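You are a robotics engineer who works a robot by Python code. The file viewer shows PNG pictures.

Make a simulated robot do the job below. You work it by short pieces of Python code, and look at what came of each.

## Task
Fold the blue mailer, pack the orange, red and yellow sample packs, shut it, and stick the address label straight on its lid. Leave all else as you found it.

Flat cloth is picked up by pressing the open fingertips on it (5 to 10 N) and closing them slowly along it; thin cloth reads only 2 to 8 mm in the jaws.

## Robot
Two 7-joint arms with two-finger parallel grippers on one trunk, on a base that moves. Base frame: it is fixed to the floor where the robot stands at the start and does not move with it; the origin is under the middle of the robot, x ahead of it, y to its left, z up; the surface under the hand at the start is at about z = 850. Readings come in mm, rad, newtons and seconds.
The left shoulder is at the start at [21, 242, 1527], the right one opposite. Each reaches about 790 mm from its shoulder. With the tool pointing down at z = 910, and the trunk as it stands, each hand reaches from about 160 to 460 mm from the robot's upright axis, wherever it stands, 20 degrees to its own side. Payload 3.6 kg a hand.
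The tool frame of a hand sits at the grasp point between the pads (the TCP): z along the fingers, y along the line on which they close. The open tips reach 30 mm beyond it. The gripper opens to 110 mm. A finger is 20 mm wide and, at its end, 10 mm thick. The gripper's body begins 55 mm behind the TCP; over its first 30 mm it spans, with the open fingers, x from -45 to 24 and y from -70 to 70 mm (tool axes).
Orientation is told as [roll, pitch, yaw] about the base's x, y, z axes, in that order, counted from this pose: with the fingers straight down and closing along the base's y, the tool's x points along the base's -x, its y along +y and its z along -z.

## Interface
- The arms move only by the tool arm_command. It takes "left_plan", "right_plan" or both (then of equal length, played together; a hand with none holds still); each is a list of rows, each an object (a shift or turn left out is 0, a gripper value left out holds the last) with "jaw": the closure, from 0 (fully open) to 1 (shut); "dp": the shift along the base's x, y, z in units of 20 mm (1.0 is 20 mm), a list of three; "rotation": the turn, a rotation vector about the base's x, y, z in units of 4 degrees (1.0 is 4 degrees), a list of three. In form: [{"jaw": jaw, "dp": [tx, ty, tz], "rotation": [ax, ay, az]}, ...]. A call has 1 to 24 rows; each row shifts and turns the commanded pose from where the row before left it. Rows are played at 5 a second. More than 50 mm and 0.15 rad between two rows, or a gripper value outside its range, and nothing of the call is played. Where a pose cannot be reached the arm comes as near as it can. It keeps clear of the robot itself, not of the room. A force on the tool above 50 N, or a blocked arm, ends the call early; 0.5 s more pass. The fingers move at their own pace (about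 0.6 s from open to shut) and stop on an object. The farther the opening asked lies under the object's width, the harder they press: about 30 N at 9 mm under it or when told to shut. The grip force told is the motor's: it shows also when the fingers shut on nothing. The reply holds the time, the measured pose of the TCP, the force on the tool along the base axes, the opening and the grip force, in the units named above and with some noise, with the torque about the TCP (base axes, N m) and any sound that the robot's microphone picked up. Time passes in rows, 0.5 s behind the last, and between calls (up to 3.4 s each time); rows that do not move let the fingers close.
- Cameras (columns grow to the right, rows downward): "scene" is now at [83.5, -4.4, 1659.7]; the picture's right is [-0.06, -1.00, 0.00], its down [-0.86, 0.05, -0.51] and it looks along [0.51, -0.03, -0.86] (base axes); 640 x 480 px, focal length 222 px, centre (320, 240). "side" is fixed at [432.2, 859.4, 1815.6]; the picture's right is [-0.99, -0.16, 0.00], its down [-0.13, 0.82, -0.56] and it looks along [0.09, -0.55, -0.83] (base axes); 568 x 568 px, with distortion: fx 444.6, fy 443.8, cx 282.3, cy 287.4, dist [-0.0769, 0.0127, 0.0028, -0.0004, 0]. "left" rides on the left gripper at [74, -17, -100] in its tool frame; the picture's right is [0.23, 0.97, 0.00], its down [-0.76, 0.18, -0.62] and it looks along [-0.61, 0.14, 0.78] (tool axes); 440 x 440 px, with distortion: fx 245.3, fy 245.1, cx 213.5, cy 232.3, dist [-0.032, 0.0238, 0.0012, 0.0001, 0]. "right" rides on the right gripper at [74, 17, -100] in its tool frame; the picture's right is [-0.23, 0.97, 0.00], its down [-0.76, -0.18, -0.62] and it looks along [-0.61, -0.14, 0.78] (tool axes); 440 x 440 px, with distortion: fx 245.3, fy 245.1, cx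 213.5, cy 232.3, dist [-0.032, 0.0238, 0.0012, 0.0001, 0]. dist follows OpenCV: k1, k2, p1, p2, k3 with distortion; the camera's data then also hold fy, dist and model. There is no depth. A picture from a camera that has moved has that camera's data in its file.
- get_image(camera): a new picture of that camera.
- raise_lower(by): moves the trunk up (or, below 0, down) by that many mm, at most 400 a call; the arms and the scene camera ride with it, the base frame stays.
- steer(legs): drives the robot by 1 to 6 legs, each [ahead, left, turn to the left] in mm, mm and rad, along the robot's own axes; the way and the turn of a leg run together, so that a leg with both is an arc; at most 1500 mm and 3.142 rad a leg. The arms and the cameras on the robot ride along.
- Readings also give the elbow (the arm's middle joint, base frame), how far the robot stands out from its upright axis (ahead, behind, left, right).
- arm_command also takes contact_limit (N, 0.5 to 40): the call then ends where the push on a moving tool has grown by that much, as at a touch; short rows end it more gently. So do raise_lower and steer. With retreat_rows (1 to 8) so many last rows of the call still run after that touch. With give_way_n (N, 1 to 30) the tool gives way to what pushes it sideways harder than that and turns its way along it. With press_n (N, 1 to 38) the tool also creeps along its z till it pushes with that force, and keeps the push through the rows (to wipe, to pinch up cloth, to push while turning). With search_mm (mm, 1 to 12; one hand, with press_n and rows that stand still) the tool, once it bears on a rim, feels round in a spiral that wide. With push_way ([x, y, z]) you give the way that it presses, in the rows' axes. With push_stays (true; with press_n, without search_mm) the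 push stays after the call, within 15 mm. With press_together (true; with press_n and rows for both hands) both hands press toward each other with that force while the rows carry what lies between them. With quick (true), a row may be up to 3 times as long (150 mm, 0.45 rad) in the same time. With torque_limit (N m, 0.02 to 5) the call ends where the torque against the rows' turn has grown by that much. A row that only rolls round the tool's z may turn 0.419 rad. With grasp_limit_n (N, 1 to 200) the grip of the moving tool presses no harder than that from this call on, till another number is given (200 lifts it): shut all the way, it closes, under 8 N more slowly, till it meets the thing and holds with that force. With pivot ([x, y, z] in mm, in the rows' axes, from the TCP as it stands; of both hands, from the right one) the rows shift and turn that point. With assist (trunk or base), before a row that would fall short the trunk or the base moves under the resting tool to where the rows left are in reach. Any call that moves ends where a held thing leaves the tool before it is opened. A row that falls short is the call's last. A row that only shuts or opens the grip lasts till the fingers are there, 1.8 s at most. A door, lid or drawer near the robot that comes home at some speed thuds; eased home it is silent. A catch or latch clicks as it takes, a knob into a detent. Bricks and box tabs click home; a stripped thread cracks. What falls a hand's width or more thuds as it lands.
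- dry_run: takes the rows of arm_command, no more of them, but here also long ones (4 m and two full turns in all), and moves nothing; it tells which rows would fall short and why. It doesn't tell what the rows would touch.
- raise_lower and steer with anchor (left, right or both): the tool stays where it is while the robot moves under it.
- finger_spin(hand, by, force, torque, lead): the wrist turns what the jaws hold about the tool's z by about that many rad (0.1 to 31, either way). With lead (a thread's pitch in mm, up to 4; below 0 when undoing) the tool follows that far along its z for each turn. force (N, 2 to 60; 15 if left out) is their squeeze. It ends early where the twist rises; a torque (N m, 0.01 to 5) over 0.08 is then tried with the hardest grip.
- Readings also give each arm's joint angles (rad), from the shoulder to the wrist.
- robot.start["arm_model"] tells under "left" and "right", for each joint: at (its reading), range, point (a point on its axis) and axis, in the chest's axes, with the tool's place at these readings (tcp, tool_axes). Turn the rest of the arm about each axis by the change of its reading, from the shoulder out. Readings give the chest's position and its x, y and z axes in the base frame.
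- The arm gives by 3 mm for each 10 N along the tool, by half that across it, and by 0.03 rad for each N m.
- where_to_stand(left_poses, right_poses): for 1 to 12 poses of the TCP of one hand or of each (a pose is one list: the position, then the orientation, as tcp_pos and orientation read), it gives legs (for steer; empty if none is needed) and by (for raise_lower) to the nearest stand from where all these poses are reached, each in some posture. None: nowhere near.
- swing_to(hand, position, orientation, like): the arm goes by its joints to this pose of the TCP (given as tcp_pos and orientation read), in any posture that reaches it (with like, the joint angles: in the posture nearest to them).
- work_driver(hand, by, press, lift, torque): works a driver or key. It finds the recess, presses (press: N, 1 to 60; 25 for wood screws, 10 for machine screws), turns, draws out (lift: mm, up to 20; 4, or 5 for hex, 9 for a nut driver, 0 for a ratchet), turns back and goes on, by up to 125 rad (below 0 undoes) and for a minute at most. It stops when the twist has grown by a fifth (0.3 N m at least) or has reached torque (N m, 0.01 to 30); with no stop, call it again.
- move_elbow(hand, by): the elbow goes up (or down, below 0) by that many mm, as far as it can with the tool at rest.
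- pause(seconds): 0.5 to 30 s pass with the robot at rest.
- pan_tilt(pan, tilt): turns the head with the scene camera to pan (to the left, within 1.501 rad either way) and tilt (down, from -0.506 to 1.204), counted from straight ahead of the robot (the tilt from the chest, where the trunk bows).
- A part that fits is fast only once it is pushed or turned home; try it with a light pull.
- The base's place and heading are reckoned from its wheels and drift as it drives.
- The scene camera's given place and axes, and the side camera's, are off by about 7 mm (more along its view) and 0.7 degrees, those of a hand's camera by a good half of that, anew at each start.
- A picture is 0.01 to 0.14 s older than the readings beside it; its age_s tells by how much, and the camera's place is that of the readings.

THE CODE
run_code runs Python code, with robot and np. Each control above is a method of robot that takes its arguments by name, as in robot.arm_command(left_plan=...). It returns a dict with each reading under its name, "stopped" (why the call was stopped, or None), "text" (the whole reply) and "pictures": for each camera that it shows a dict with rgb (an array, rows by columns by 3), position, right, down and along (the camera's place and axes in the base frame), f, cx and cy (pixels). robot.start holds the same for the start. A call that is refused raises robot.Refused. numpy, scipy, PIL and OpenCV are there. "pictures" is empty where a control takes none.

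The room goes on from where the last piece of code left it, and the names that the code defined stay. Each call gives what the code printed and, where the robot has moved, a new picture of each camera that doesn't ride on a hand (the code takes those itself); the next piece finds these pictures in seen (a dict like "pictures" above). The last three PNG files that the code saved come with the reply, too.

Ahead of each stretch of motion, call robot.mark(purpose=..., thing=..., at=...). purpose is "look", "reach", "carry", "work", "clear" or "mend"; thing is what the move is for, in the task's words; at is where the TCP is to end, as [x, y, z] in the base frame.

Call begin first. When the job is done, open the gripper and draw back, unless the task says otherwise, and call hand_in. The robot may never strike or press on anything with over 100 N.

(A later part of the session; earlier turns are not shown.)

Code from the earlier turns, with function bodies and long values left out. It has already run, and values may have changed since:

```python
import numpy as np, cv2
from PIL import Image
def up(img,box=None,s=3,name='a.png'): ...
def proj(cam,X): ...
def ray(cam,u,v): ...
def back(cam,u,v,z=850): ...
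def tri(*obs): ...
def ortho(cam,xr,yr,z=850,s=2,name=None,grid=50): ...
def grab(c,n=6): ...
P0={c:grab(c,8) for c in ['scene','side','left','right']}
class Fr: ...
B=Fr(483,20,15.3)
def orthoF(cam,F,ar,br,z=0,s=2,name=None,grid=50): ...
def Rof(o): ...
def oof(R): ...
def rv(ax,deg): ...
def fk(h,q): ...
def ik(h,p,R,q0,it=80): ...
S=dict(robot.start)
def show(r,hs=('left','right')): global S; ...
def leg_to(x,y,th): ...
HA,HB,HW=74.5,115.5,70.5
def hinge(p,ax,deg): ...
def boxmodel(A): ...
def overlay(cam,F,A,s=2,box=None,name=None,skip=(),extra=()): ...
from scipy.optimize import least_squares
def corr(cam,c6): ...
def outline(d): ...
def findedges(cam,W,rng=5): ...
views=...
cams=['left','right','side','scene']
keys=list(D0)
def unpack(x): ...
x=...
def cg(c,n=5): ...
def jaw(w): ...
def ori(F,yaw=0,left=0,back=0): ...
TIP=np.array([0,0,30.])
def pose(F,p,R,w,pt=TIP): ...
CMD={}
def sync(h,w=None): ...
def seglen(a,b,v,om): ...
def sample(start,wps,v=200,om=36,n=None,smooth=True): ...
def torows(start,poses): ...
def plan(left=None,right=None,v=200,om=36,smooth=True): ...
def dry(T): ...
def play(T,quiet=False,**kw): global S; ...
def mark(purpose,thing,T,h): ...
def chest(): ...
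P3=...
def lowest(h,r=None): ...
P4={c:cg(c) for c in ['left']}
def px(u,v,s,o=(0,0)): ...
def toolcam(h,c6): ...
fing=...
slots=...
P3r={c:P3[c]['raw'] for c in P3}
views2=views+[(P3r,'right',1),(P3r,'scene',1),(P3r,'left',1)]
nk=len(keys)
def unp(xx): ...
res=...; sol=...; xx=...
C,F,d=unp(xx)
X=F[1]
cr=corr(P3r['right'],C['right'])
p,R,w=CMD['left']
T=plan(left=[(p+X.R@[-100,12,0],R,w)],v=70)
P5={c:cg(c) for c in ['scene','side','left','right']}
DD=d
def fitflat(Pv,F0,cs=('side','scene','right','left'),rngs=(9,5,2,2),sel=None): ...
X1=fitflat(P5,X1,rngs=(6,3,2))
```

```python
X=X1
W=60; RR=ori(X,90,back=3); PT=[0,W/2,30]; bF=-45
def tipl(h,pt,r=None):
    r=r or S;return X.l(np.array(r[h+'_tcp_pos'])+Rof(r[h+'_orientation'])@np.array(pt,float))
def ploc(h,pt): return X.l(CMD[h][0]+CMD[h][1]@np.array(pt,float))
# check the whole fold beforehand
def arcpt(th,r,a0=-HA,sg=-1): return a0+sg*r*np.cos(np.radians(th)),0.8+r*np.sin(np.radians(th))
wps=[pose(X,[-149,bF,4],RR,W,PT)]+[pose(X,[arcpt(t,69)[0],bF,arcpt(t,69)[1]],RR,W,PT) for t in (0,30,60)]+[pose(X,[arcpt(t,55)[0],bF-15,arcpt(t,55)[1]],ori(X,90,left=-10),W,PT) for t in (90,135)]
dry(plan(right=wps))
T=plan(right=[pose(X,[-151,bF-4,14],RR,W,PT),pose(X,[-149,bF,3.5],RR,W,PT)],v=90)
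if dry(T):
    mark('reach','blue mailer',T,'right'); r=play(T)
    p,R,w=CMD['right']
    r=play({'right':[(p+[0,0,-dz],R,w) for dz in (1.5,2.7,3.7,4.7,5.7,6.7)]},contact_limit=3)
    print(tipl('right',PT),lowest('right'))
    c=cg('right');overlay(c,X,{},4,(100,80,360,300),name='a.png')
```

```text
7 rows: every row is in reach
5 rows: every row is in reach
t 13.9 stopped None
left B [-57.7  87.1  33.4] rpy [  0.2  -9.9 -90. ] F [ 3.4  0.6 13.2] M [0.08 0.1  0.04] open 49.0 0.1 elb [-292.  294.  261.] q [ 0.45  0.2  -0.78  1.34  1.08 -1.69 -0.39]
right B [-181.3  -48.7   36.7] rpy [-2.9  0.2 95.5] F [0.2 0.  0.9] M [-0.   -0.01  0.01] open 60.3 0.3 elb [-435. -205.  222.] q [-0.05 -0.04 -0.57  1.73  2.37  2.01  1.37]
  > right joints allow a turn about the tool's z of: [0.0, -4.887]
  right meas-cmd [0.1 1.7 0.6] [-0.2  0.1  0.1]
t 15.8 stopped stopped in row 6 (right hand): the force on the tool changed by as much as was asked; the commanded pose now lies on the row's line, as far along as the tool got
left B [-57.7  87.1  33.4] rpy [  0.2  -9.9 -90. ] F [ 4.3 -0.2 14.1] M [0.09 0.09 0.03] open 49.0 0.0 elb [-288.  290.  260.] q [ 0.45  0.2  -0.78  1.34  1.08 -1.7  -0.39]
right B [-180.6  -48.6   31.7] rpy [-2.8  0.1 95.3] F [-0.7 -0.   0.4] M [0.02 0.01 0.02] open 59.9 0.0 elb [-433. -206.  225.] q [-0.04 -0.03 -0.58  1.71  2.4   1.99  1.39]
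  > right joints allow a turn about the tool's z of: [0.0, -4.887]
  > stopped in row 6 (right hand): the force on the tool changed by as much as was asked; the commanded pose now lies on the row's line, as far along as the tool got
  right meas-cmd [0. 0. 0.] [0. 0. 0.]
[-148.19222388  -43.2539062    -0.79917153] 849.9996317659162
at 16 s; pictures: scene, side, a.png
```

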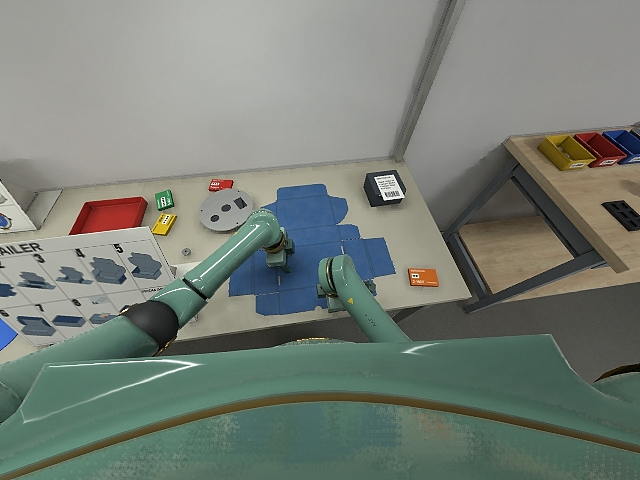

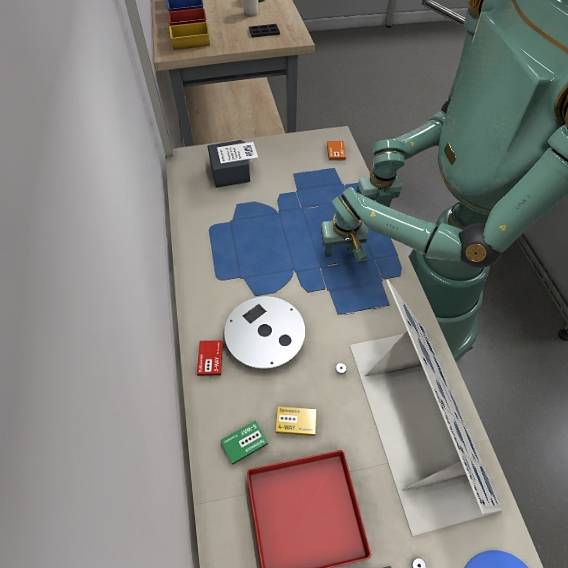

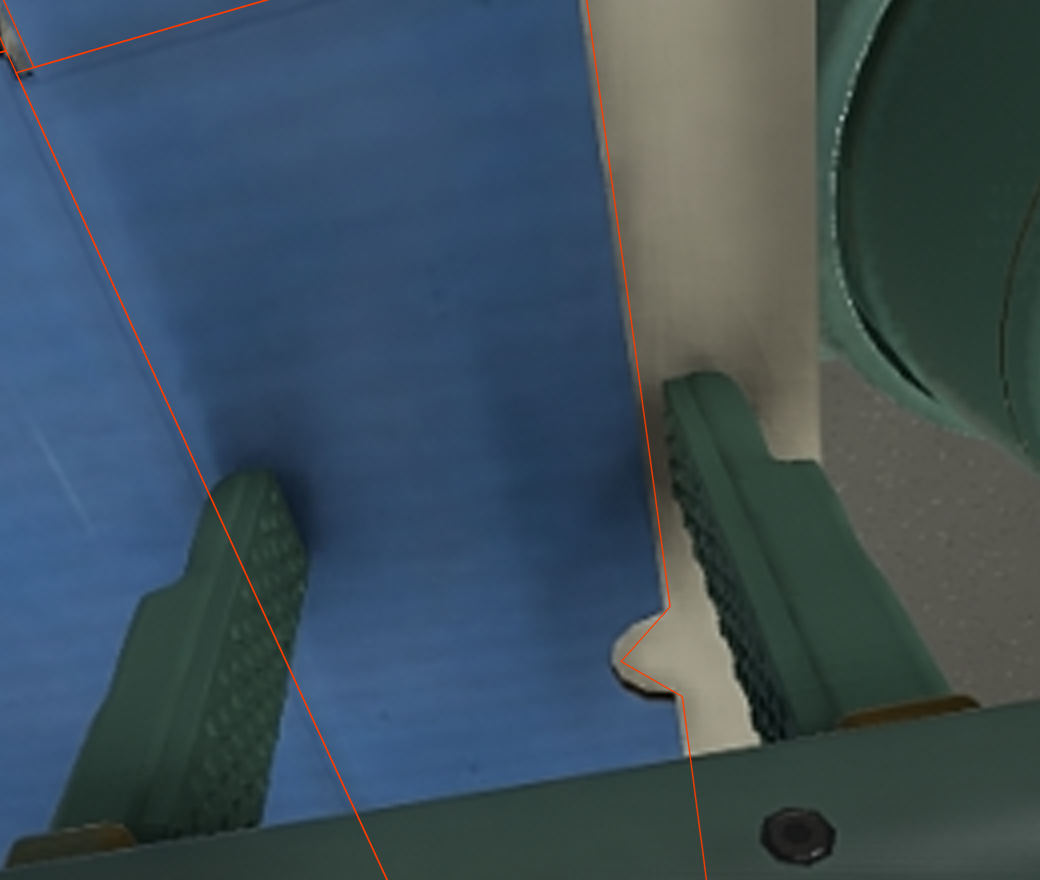

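```python
q=ploc('right',PT);R=CMD['right'][1];print(q)
T={'right':[pose(X,[a,q[1],q[2]-dz],R,W,PT) for a,dz in ((-147,0.3),(-145,0.5),(-143.3,0.7),(-142.2,0.8),(-142.2,0.8),(-142.2,0.8))]}
mark('work','blue mailer',T,'right'); r=play(T);print(tipl('right',PT))
c=cg('right');overlay(c,X,{},4,(100,80,360,300),name='a.png')
```

```text
[-148.19222388  -43.2539062    -0.79917153]
t 17.1 stopped None
left B [-57.7  87.   33.5] rpy [  0.3  -9.9 -90. ] F [ 4.8  0.8 12.8] M [ 0.05  0.08 -0.01] open 49.0 0.0 elb [-288.  292.  262.] q [ 0.45  0.2  -0.78  1.34  1.08 -1.69 -0.39]
right B [-176.9  -47.9   31.3] rpy [-2.3  0.1 95.6] F [-6.1 -2.7  4.6] M [-0.05  0.24  0.03] open 60.7 1.9 elb [-426. -203.  222.] q [-0.03 -0.04 -0.58  1.69  2.4   2.    1.38]
  > right joints allow a turn about the tool's z of: [0.0, -4.887]
  right meas-cmd [-2.3  0.1  0.4] [-0.   0.4  0.3]
[-144.66494561  -43.1018769    -0.99872185]
at 17 s; pictures: scene, side, a.png
```

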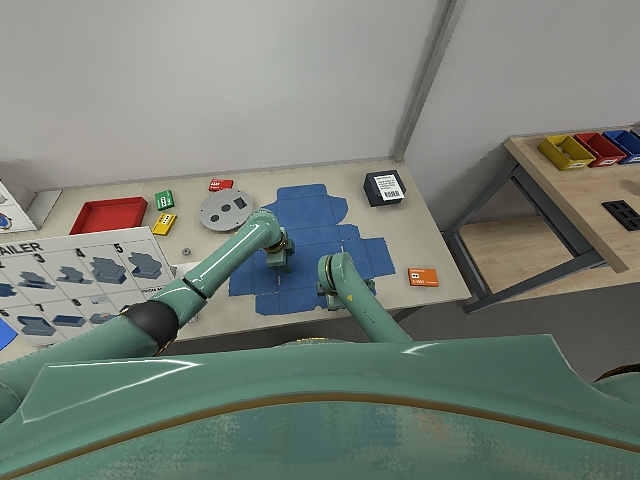

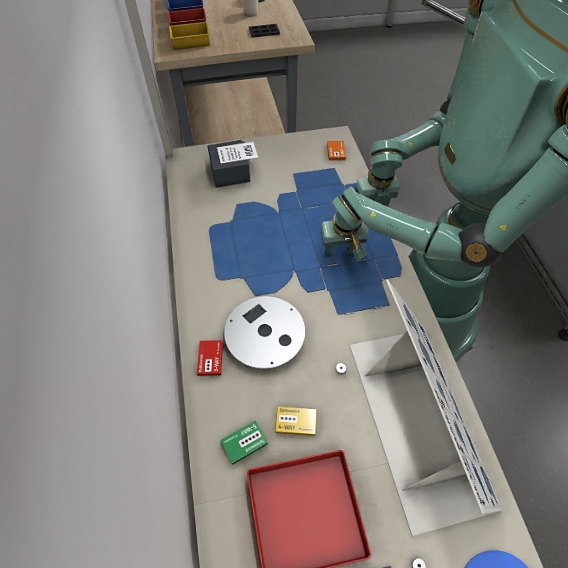

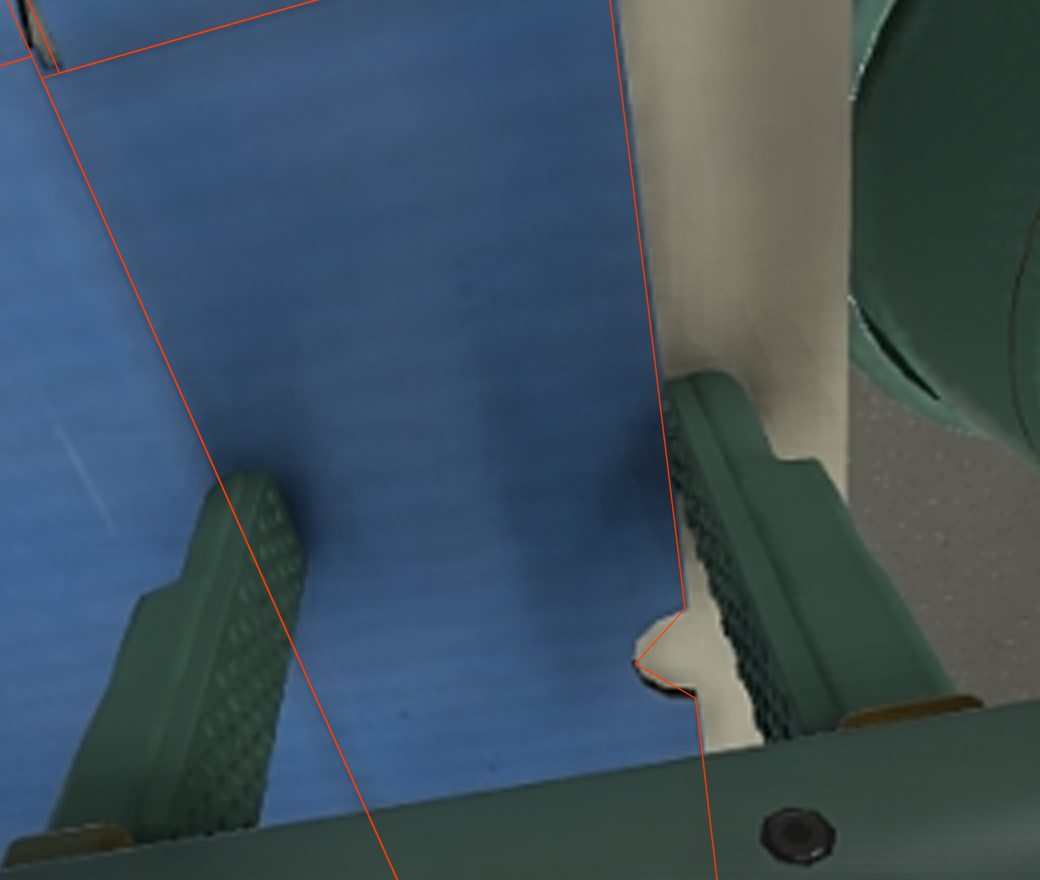

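```python
q=ploc('right',PT);R=CMD['right'][1]
def arcF(th,r,z0=-1.0): return [-HA-r*np.cos(np.radians(th)),q[1],z0+r*np.sin(np.radians(th))]
T={'right':[pose(X,arcF(t,67.3),R,W,PT) for t in (0.5,2,5,9,14,20,26,32,38,43,47,50)]}
mark('work','blue mailer',T,'right'); r=play(T);print(tipl('right',PT))
c=cg('right');overlay(c,X,{'f':50},2.2,name='a.png')
```

```text
t 19.9 stopped None
left B [-57.6  87.2  33.4] rpy [  0.2 -10.  -90. ] F [ 3.5 -0.2 13.5] M [0.02 0.1  0.08] open 49.0 0.0 elb [-290.  291.  261.] q [ 0.45  0.2  -0.78  1.34  1.08 -1.69 -0.39]
right B [-149.3  -46.1   82.2] rpy [-2.9  0.2 95.5] F [ 0.5 -0.2  0.4] M [-0.01  0.02  0.02] open 60.2 0.0 elb [-391. -216.  226.] q [ 0.09 -0.01 -0.62  1.78  2.34  2.24  1.29]
  > right joints allow a turn about the tool's z of: [0.175, -4.712]
  right meas-cmd [ 1.1 -0.4 -0.9] [-0.1 -0.2  0.2]
[-116.66157028  -43.94574989   49.61551792]
at 20 s; pictures: scene, side, a.png
```

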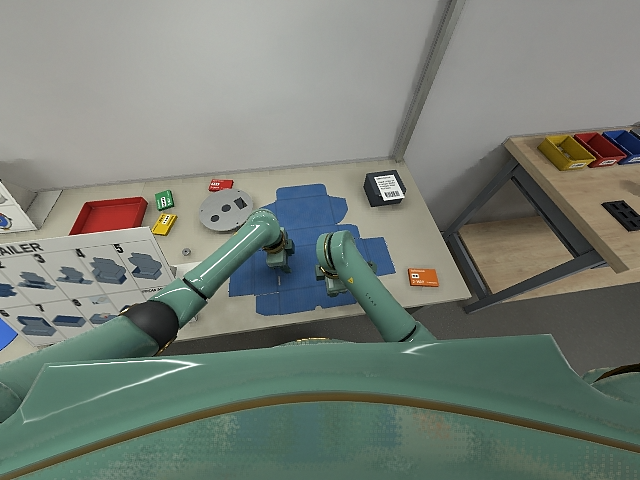

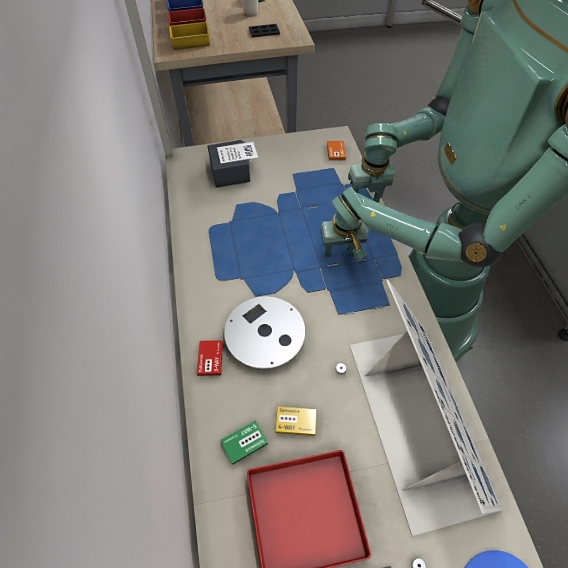

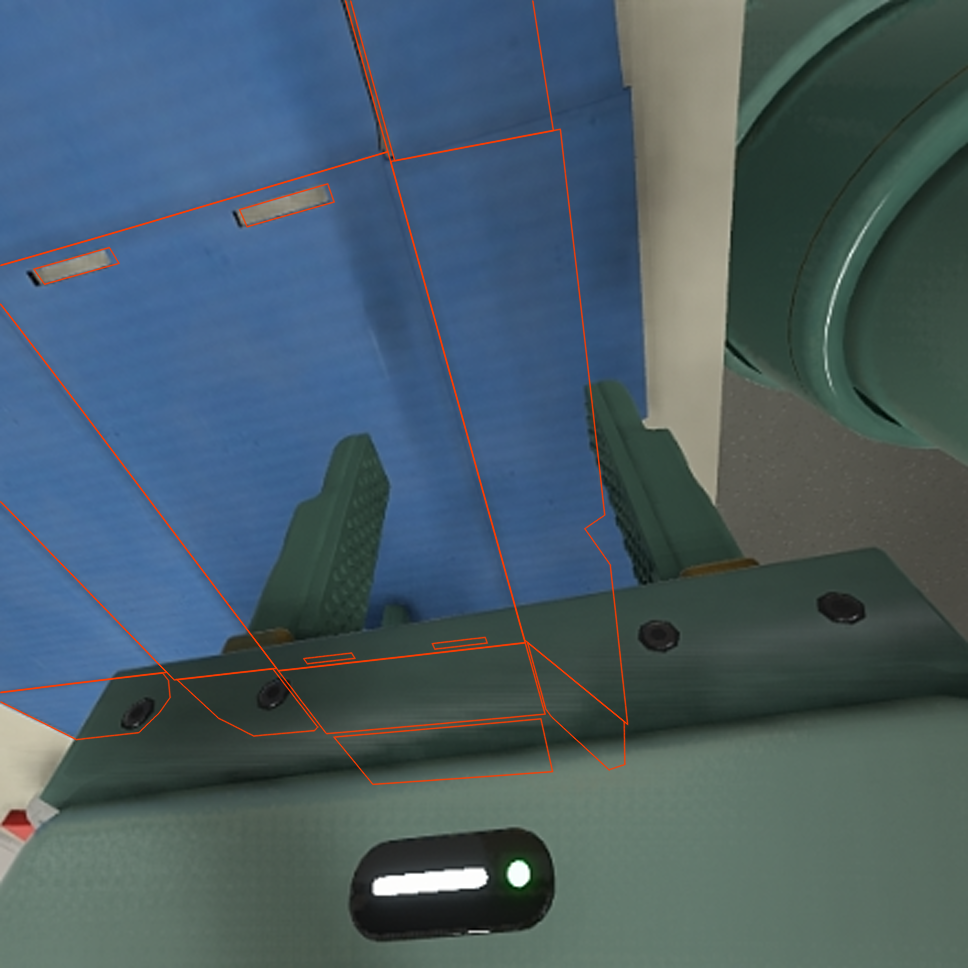

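```python
P6={c:cg(c) for c in ['scene','side','left','right']}
Xn=fitflat(P6,X,rngs=(3,2,2),sel=lambda m:m[:,0]>-76);print(X.l(Xn.o),Xn.deg-X.deg)
im=np.hstack([overlay(P6['right'],Xn,{'f':t},4,(150,0,340,230)) for t in (0,6)]);Image.fromarray(im).save('a.png')
overlay(P6['side'],Xn,{},8,(320,170,420,320),name='b.png')
overlay(P6['left'],Xn,{},2.2,name='c.png')
```

```text
{'side': 154, 'scene': 97, 'right': 6, 'left': 0} 0.24
[0.36790451 0.5279014  0.        ] 0.39815180188297106
at 20 s; pictures: a.png, b.png, c.png
```

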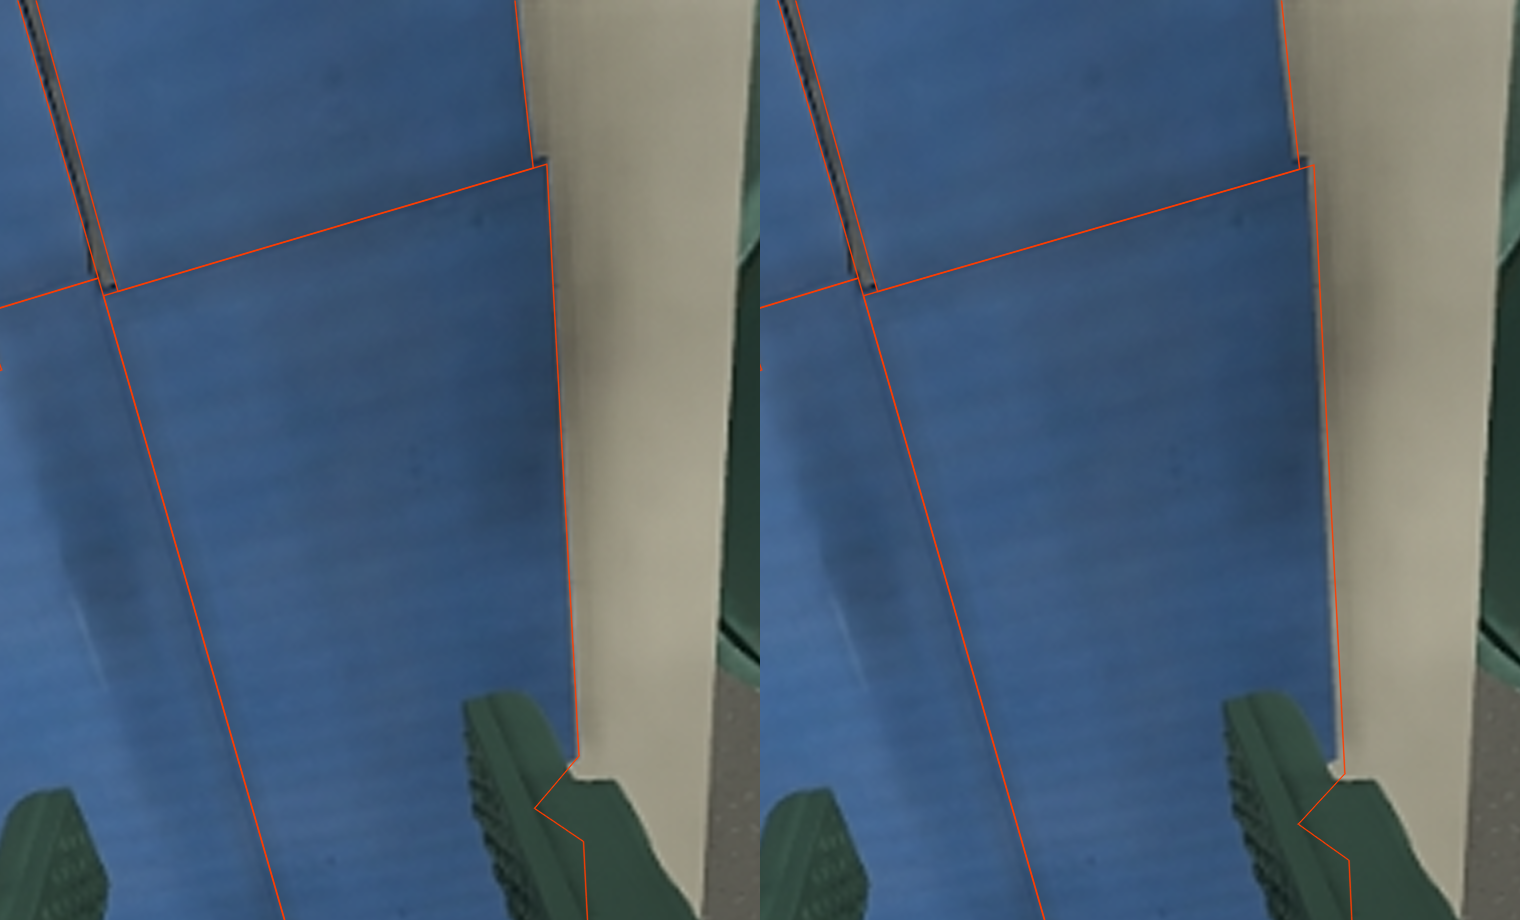

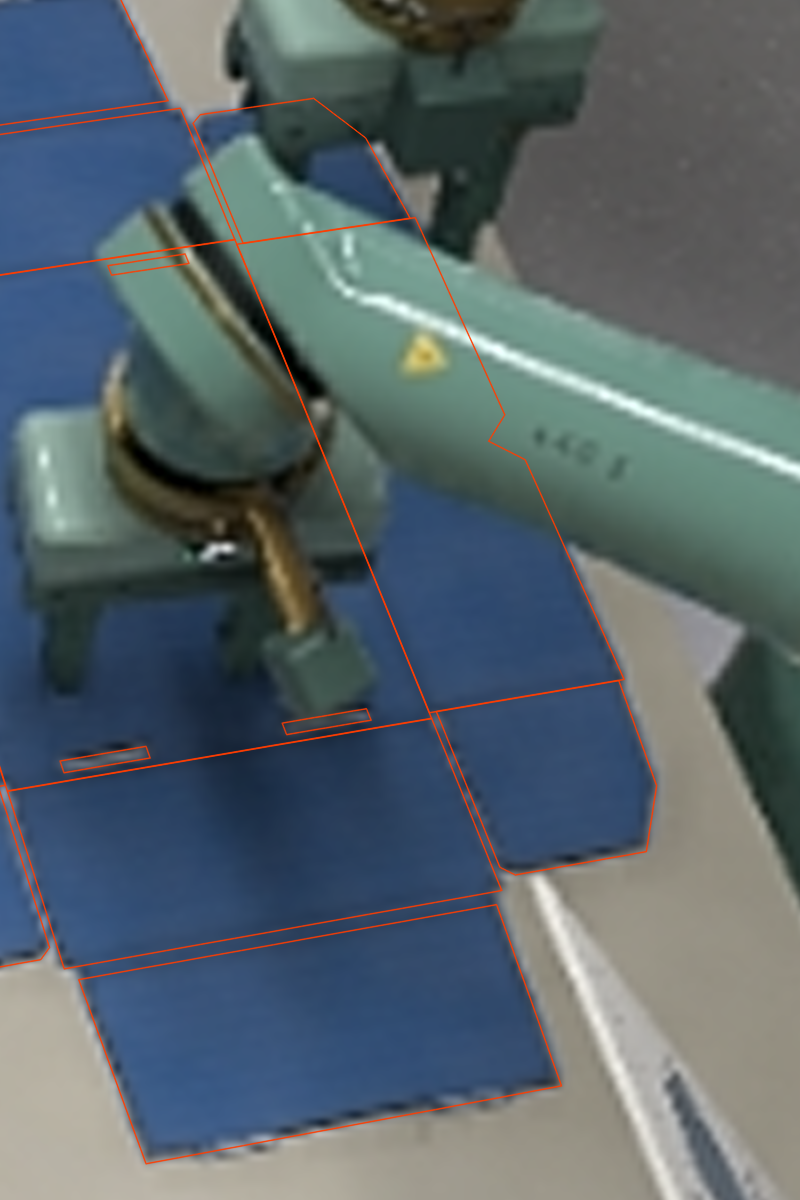

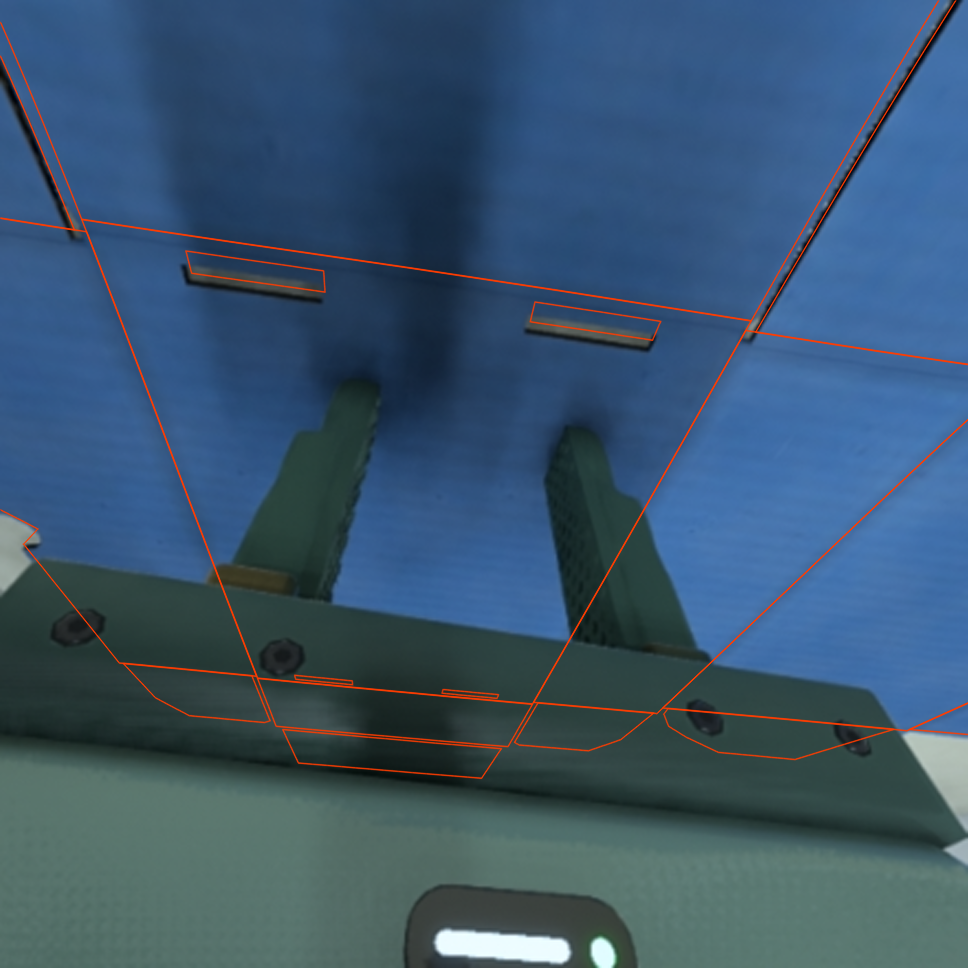

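```python
X=Xn
sync('left');robot.mark(purpose='mend',thing='blue mailer',at=[float(v) for v in CMD['left'][0]])
r=robot.arm_command(left_plan=[{'dp':[0,0,0]}]*3,press_n=25,push_way=[0,0,-1],push_stays=True);show(r,('left',))
W=90; RR=ori(X,90,back=1.8); PT=[0,W/2,30]; bF=-42
T=plan(right=[pose(X,[-144,bF,22],RR,80,[0,40,30]),pose(X,[-147,bF,4],RR,W,PT)],v=110)
T['right']+=[pose(X,[-146.5,bF,z],RR,W,PT) for z in (1.0,-0.6,-1.3)]
if dry(T):
    mark('mend','blue mailer',T,'right'); r=play(T);print(tipl('right',PT))
    T={'right':[(CMD['right'][0],RR,0)]*4}
    r=play(T,grasp_limit_n=3);print(tipl('right',[0,S['right_opening']/2,30]))
    c=cg('right');overlay(c,X,{},4,(120,80,380,300),name='a.png')
```

```text
t 20.7 stopped None
left B [-57.6  87.1  33.3] rpy [  0.2  -9.9 -90. ] F [ 1.6  1.6 25. ] M [0.17 0.23 0.06] open 49.0 0.1 elb [-288.  290.  263.] q [ 0.45  0.2  -0.78  1.33  1.08 -1.69 -0.39]
  > left joints allow a turn about the tool's z of: [2.793, -2.269]
7 rows: every row is in reach
t 22.6 stopped None
left B [-57.6  87.1  33.3] rpy [  0.2  -9.9 -89.9] F [ 1.2  2.1 24.8] M [0.19 0.22 0.11] open 49.0 0.0 elb [-286.  290.  260.] q [ 0.45  0.2  -0.78  1.34  1.08 -1.7  -0.39]
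right B [-163.3  -47.3   32.1] rpy [-1.9  0.1 96. ] F [-0.9 -1.4  3.1] M [-0.04  0.22  0.1 ] open 90.2 0.2 elb [-411. -202.  226.] q [ 0.01 -0.05 -0.56  1.65  2.41  2.    1.36]
  > right joints allow a turn about the tool's z of: [0.0, -4.712]
  right meas-cmd [-0.3 -1.5  0.9] [-0.1 -0.1  0.2]
[-146.9322064   -43.63168514   -0.46262753]
t 28.3 stopped None
left B [-57.7  87.1  33.3] rpy [  0.2 -10.  -89.9] F [ 2.5  2.1 24.4] M [0.15 0.22 0.05] open 49.0 0.1 elb [-286.  290.  260.] q [ 0.45  0.2  -0.78  1.34  1.08 -1.7  -0.39]
right B [-164.   -47.9   32.1] rpy [-1.8  0.1 96.1] F [-2.9 -1.1  3.3] M [-0.01  0.05  0.  ] open 82.2 2.3 elb [-414. -203.  224.] q [ 0.01 -0.05 -0.56  1.65  2.41  2.    1.36]
  > right joints allow a turn about the tool's z of: [0.0, -4.712]
  right meas-cmd [-1.  -2.1  0.9] [-0.1  0.   0.3]
[-143.85078672  -44.27508176   -0.25375996]
at 31 s; pictures: scene, side, a.png
```

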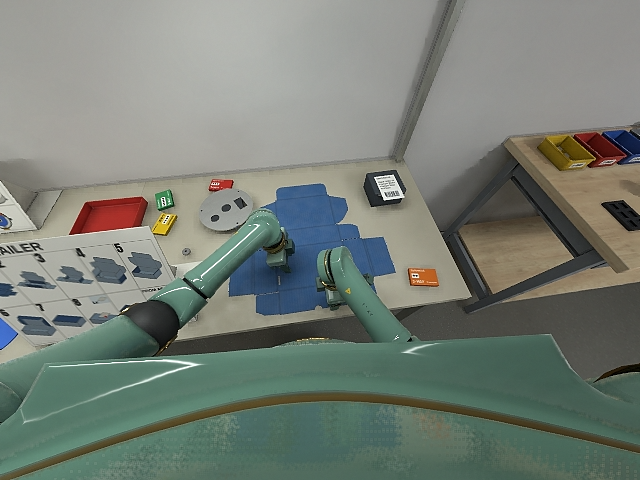

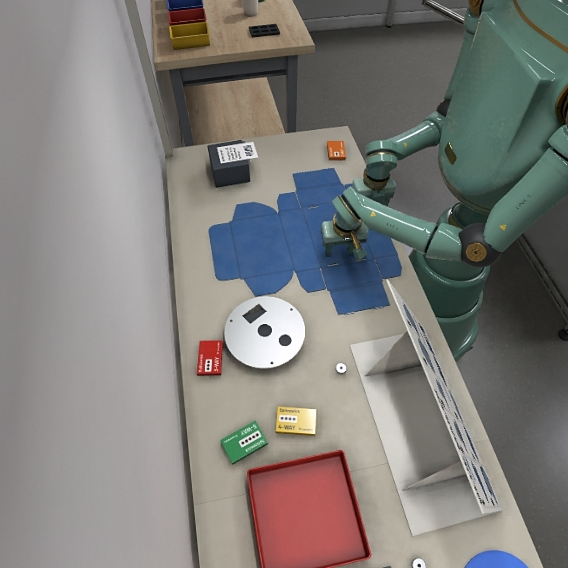

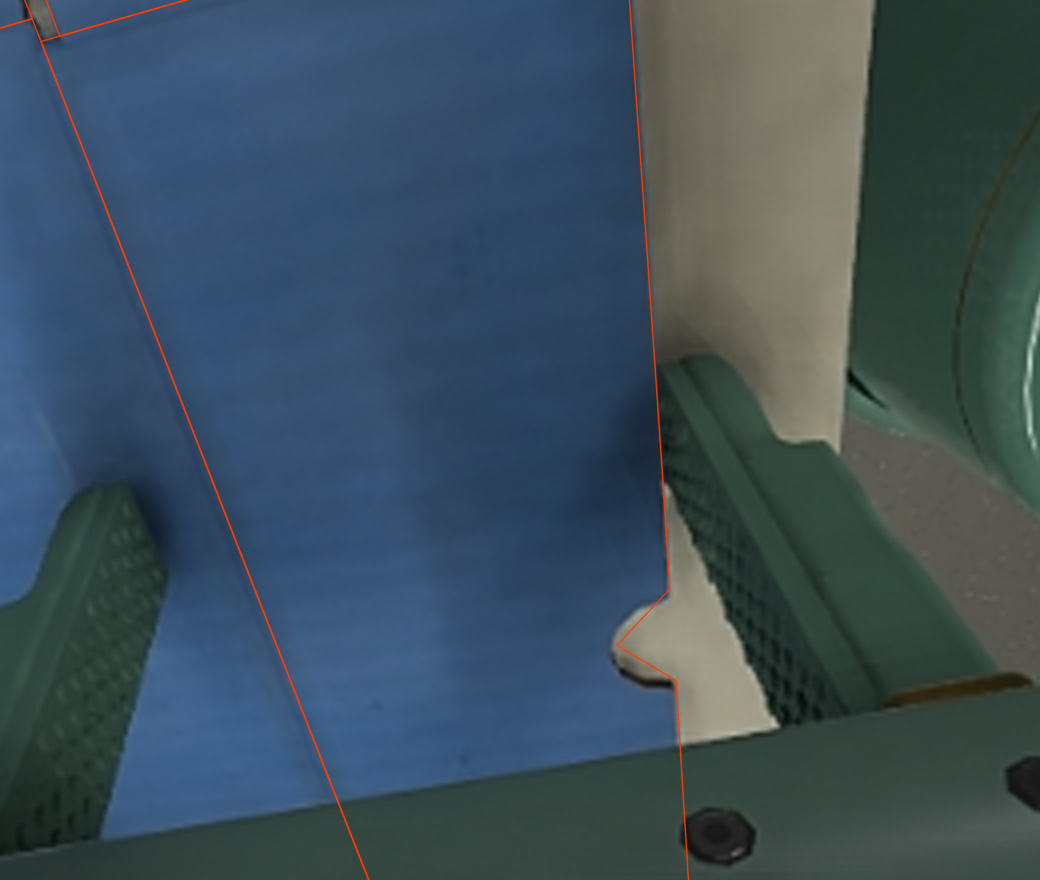

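```python
w=S['right_opening'];PT=[0,w/2,30];q=ploc('right',PT);print(q)
R2=ori(X,90,back=3)
T={'right':[pose(X,q+[0,0,dz],R_,0,PT) for dz,R_ in ((-1.5,ori(X,90,back=2.6)),(-3,R2),(-3.2,R2),(-1,R2),(2,R2),(6,R2),(10,R2),(13,R2))]}
mark('work','blue mailer',T,'right');r=play(T,grasp_limit_n=4);print(tipl('right',[0,S['right_opening']/2,30]))
c=cg('right');overlay(c,X,{'f':10},4,(120,80,380,300),name='a.png')
```

```text
[-142.60192441  -42.           -1.17749804]
t 34.4 stopped None
left B [-57.4  86.9  33.3] rpy [  0.1  -9.9 -89.8] F [ 1.2  1.1 24.7] M [0.2  0.25 0.14] open 49.0 0.1 elb [-289.  287.  264.] q [ 0.45  0.2  -0.78  1.34  1.08 -1.69 -0.39]
right B [-162.2  -48.5   45.7] rpy [-3.3  0.1 96.1] F [-0.1 -0.3  0.4] M [-0.   -0.01  0.  ] open 65.5 0.4 elb [-410. -209.  225.] q [ 0.02 -0.02 -0.6   1.71  2.4   2.05  1.37]
  > right joints allow a turn about the tool's z of: [0.0, -4.887]
  right meas-cmd [ 1.3 -2.6  0.7] [-0.1 -0.3  0.3]
[-133.04490309  -44.96170006   12.78875263]
at 37 s; pictures: scene, side, a.png
```

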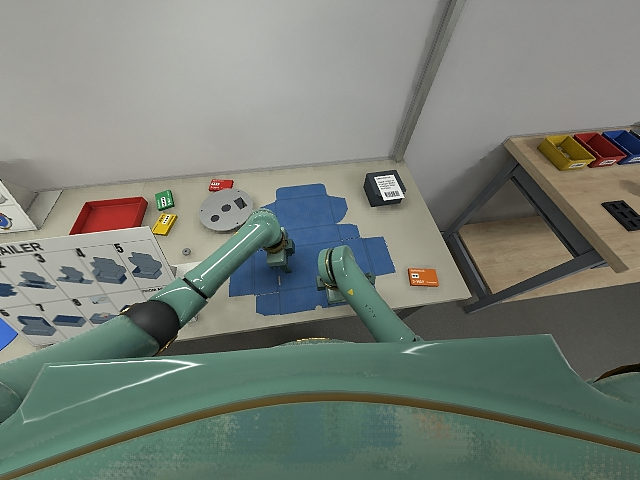

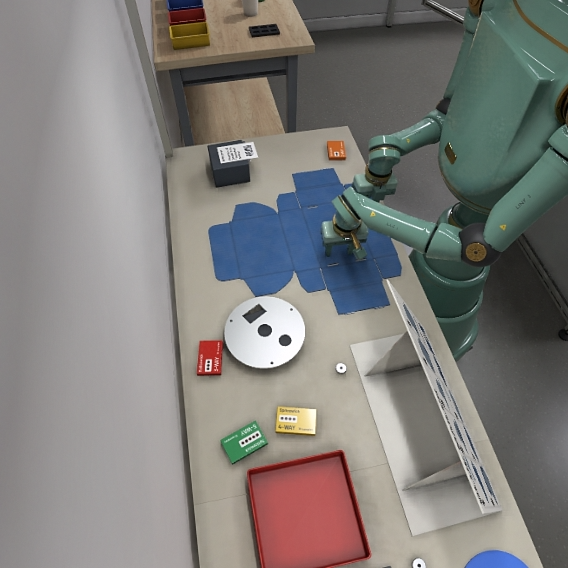

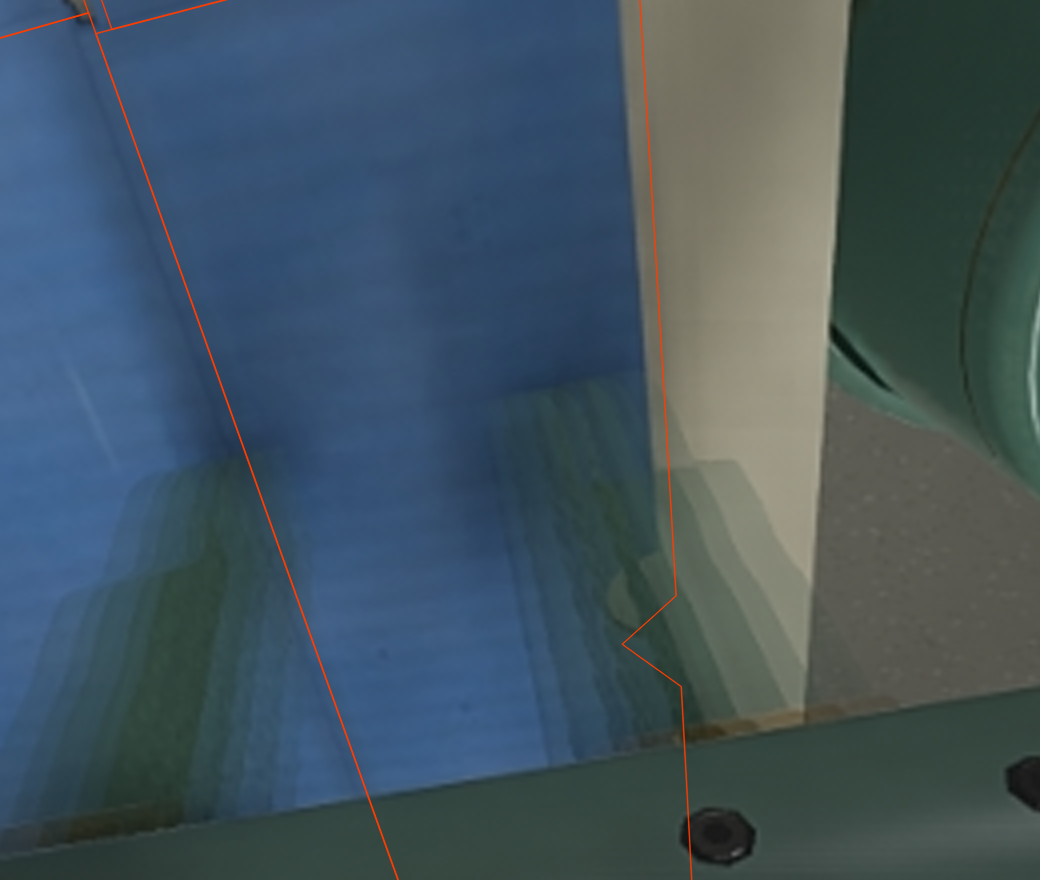

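```python
r=robot.get_image(camera='scene');print(r.keys())
sync('left');p,R,w=CMD['left']
T=plan(left=[(p+X.R@[-42,0,0],R,w)],v=30)
mark('carry','blue mailer',T,'left'); r=play(T,press_n=16,push_way=[0,0,-1],push_stays=True)
P7={c:cg(c) for c in ['scene','side','left','right']}
X1=fitflat(P7,Fr(*X.w([-36,0,0])[:2],X.deg,X.o[2]),cs=('side','scene'));X1=fitflat(P7,X1,rngs=(4,2,2));print(X.l(X1.o),X1.deg-X.deg)
X=X1;print('left tip',tipl('left',TIP))
EDGE=[F[1].w(q) for q in [(-225.4,-166.7,0),(-234.9,-67.1,0)]];print(X.l(np.array(EDGE)))
overlay(P7['left'],X,{},2.2,name='a.png');overlay(P7['right'],X,{},2.2,name='b.png')
```

```text
dict_keys(['stopped', 'text', 'taken', 'pictures'])
t 40.4 stopped None
left B [-98.6  84.3  35.8] rpy [  0.2  -9.9 -90.1] F [ 5.   1.  13.7] M [ 0.09  0.06 -0.08] open 49.1 0.1 elb [-314.  305.  252.] q [ 0.35  0.25 -0.81  1.51  1.06 -1.74 -0.29]
right B [-164.1  -47.6   46.3] rpy [-3.3  0.  96.1] F [-0.2 -0.  -0.7] M [-0.02 -0.   -0.02] open 0.0 23.2 elb [-415. -210.  226.] q [ 0.01 -0.02 -0.59  1.71  2.4   2.04  1.36]
  > left joints allow a turn about the tool's z of: [2.967, -1.92]
  left meas-cmd [0.5 1.6 2.5] [-0.1 -0.1 -0.3]
{'side': 153, 'scene': 116} 0.23
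{'side': 153, 'scene': 116, 'right': 4, 'left': 2} 0.23
[-30.54183583  -0.80957794   0.        ] 1.8695893629790632
left tip [ 7.22024988 76.45722599  5.15365592]
[[-148.80580511 -151.49008711    0.        ]
 [-145.23303332  -51.50186129    0.        ]]
at 40 s; pictures: scene, side, a.png, b.png
```

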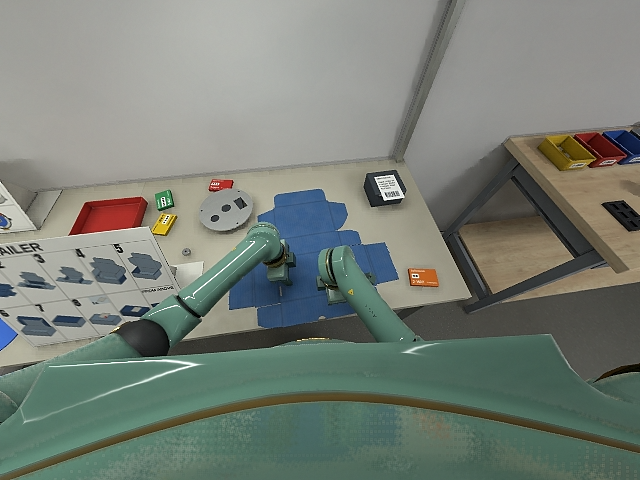

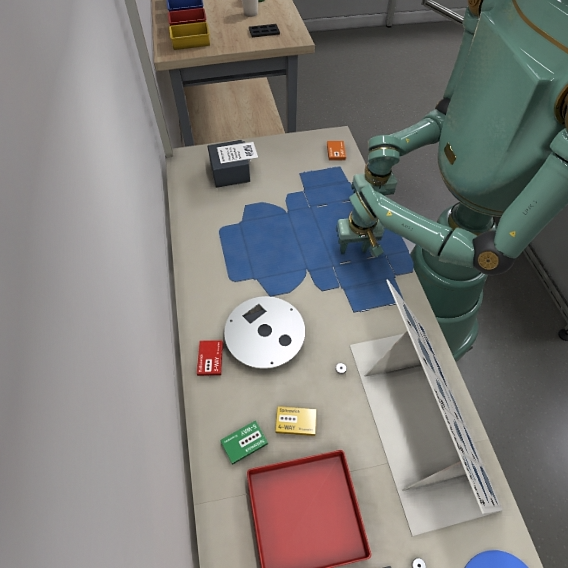

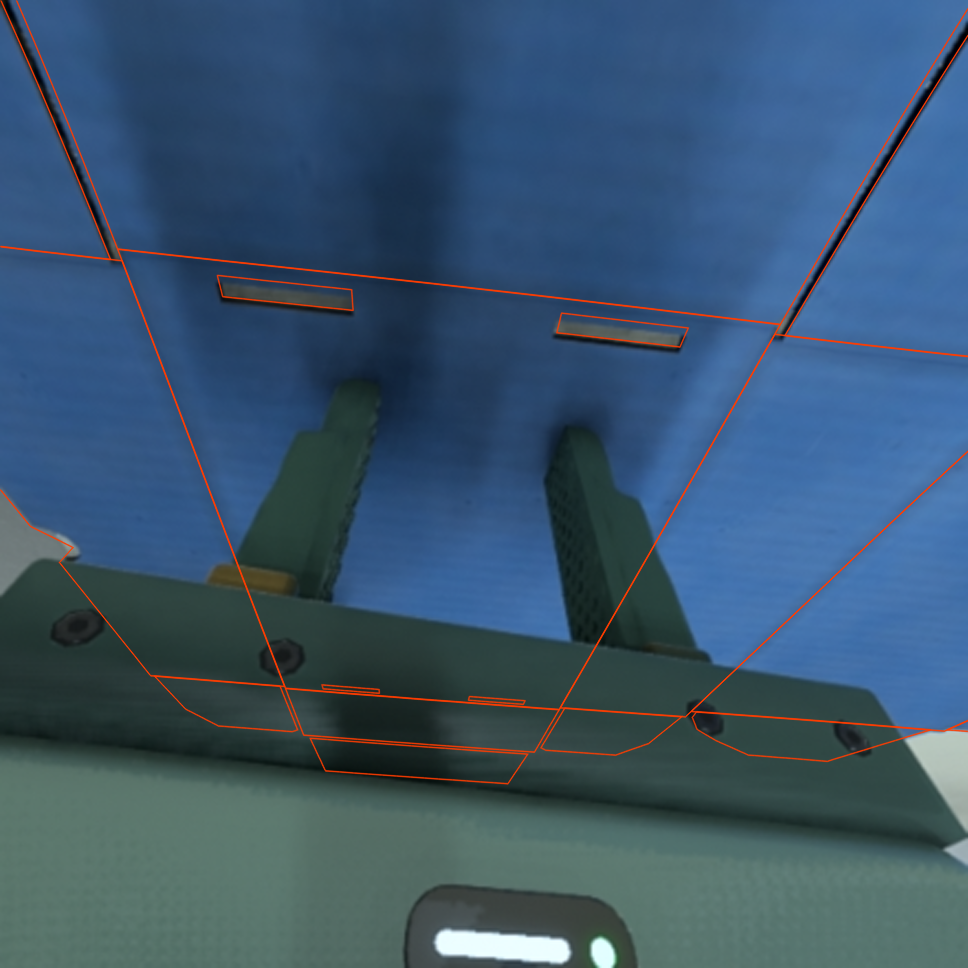

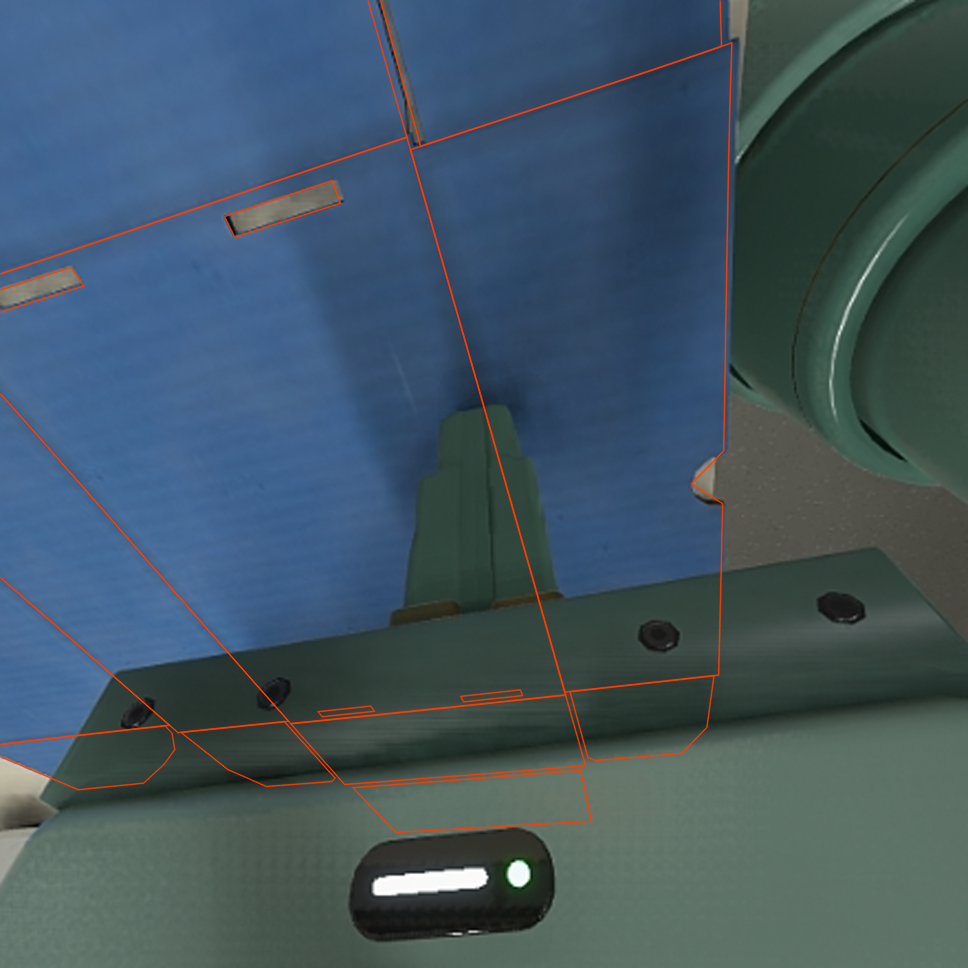

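```python
sync('left');p,R,w=CMD['left']
tp=p+R@TIP;R2=rv([0,0,1],-2)@R
T=plan(left=[(tp+X.R@[-18,0,0]-R2@TIP,R2,w)],v=25)
mark('carry','blue mailer',T,'left'); r=play(T,press_n=16,push_way=[0,0,-1],push_stays=True)
P7={c:cg(c) for c in ['scene','side','left','right']}
X1=fitflat(P7,Fr(*X.w([-14,0,0])[:2],X.deg,X.o[2]),cs=('side','scene'));X1=fitflat(P7,X1,rngs=(4,2,2));print(X.l(X1.o),X1.deg-X.deg,X1.deg)
X=X1;print('left tip',tipl('left',TIP));print(X.l(np.array(EDGE)))
overlay(P7['right'],X,{},2.2,name='b.png')
sync('right',0)
for W,bk in ((100,6),(70,9),(40,15)):
    PT=[0,W/2,30];RR=ori(X,90,back=bk)
    dry(plan(right=[pose(X,[-148,-45,14],RR,W,PT),pose(X,[-146,-45,-7],RR,W,PT)]))
```

```text
t 41.7 stopped None
left B [-115.    82.1   34.2] rpy [  0.   -9.8 -91.6] F [ 6.4  0.9 15.5] M [ 0.09 -0.15  0.17] open 49.1 0.2 elb [-325.  309.  249.] q [ 0.32  0.26 -0.83  1.56  1.05 -1.75 -0.28]
right B [-164.   -47.6   46.4] rpy [-3.3  0.  96.1] F [ 0.8 -0.6 -0.3] M [0.   0.01 0.01] open 0.0 23.6 elb [-415. -210.  226.] q [ 0.01 -0.02 -0.59  1.71  2.4   2.04  1.36]
  > left joints allow a turn about the tool's z of: [2.967, -1.92]
  left meas-cmd [ 1.3  0.1 -1.6] [0.1 0.2 0.5]
{'side': 162, 'scene': 116} 0.22
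{'side': 162, 'scene': 116, 'right': 3, 'left': 4} 0.27
[-12.5502481    0.00056737   0.        ] 0.3953027850229418 23.35619777710919
left tip [ 3.55435264 76.46894491  3.54325375]
[[-137.29749059 -150.54698365    0.        ]
 [-133.03495702  -50.58578714    0.        ]]
3 rows: every row is in reach
3 rows: every row is in reach
4 rows: every row is in reach
at 42 s; pictures: scene, side, b.png
```

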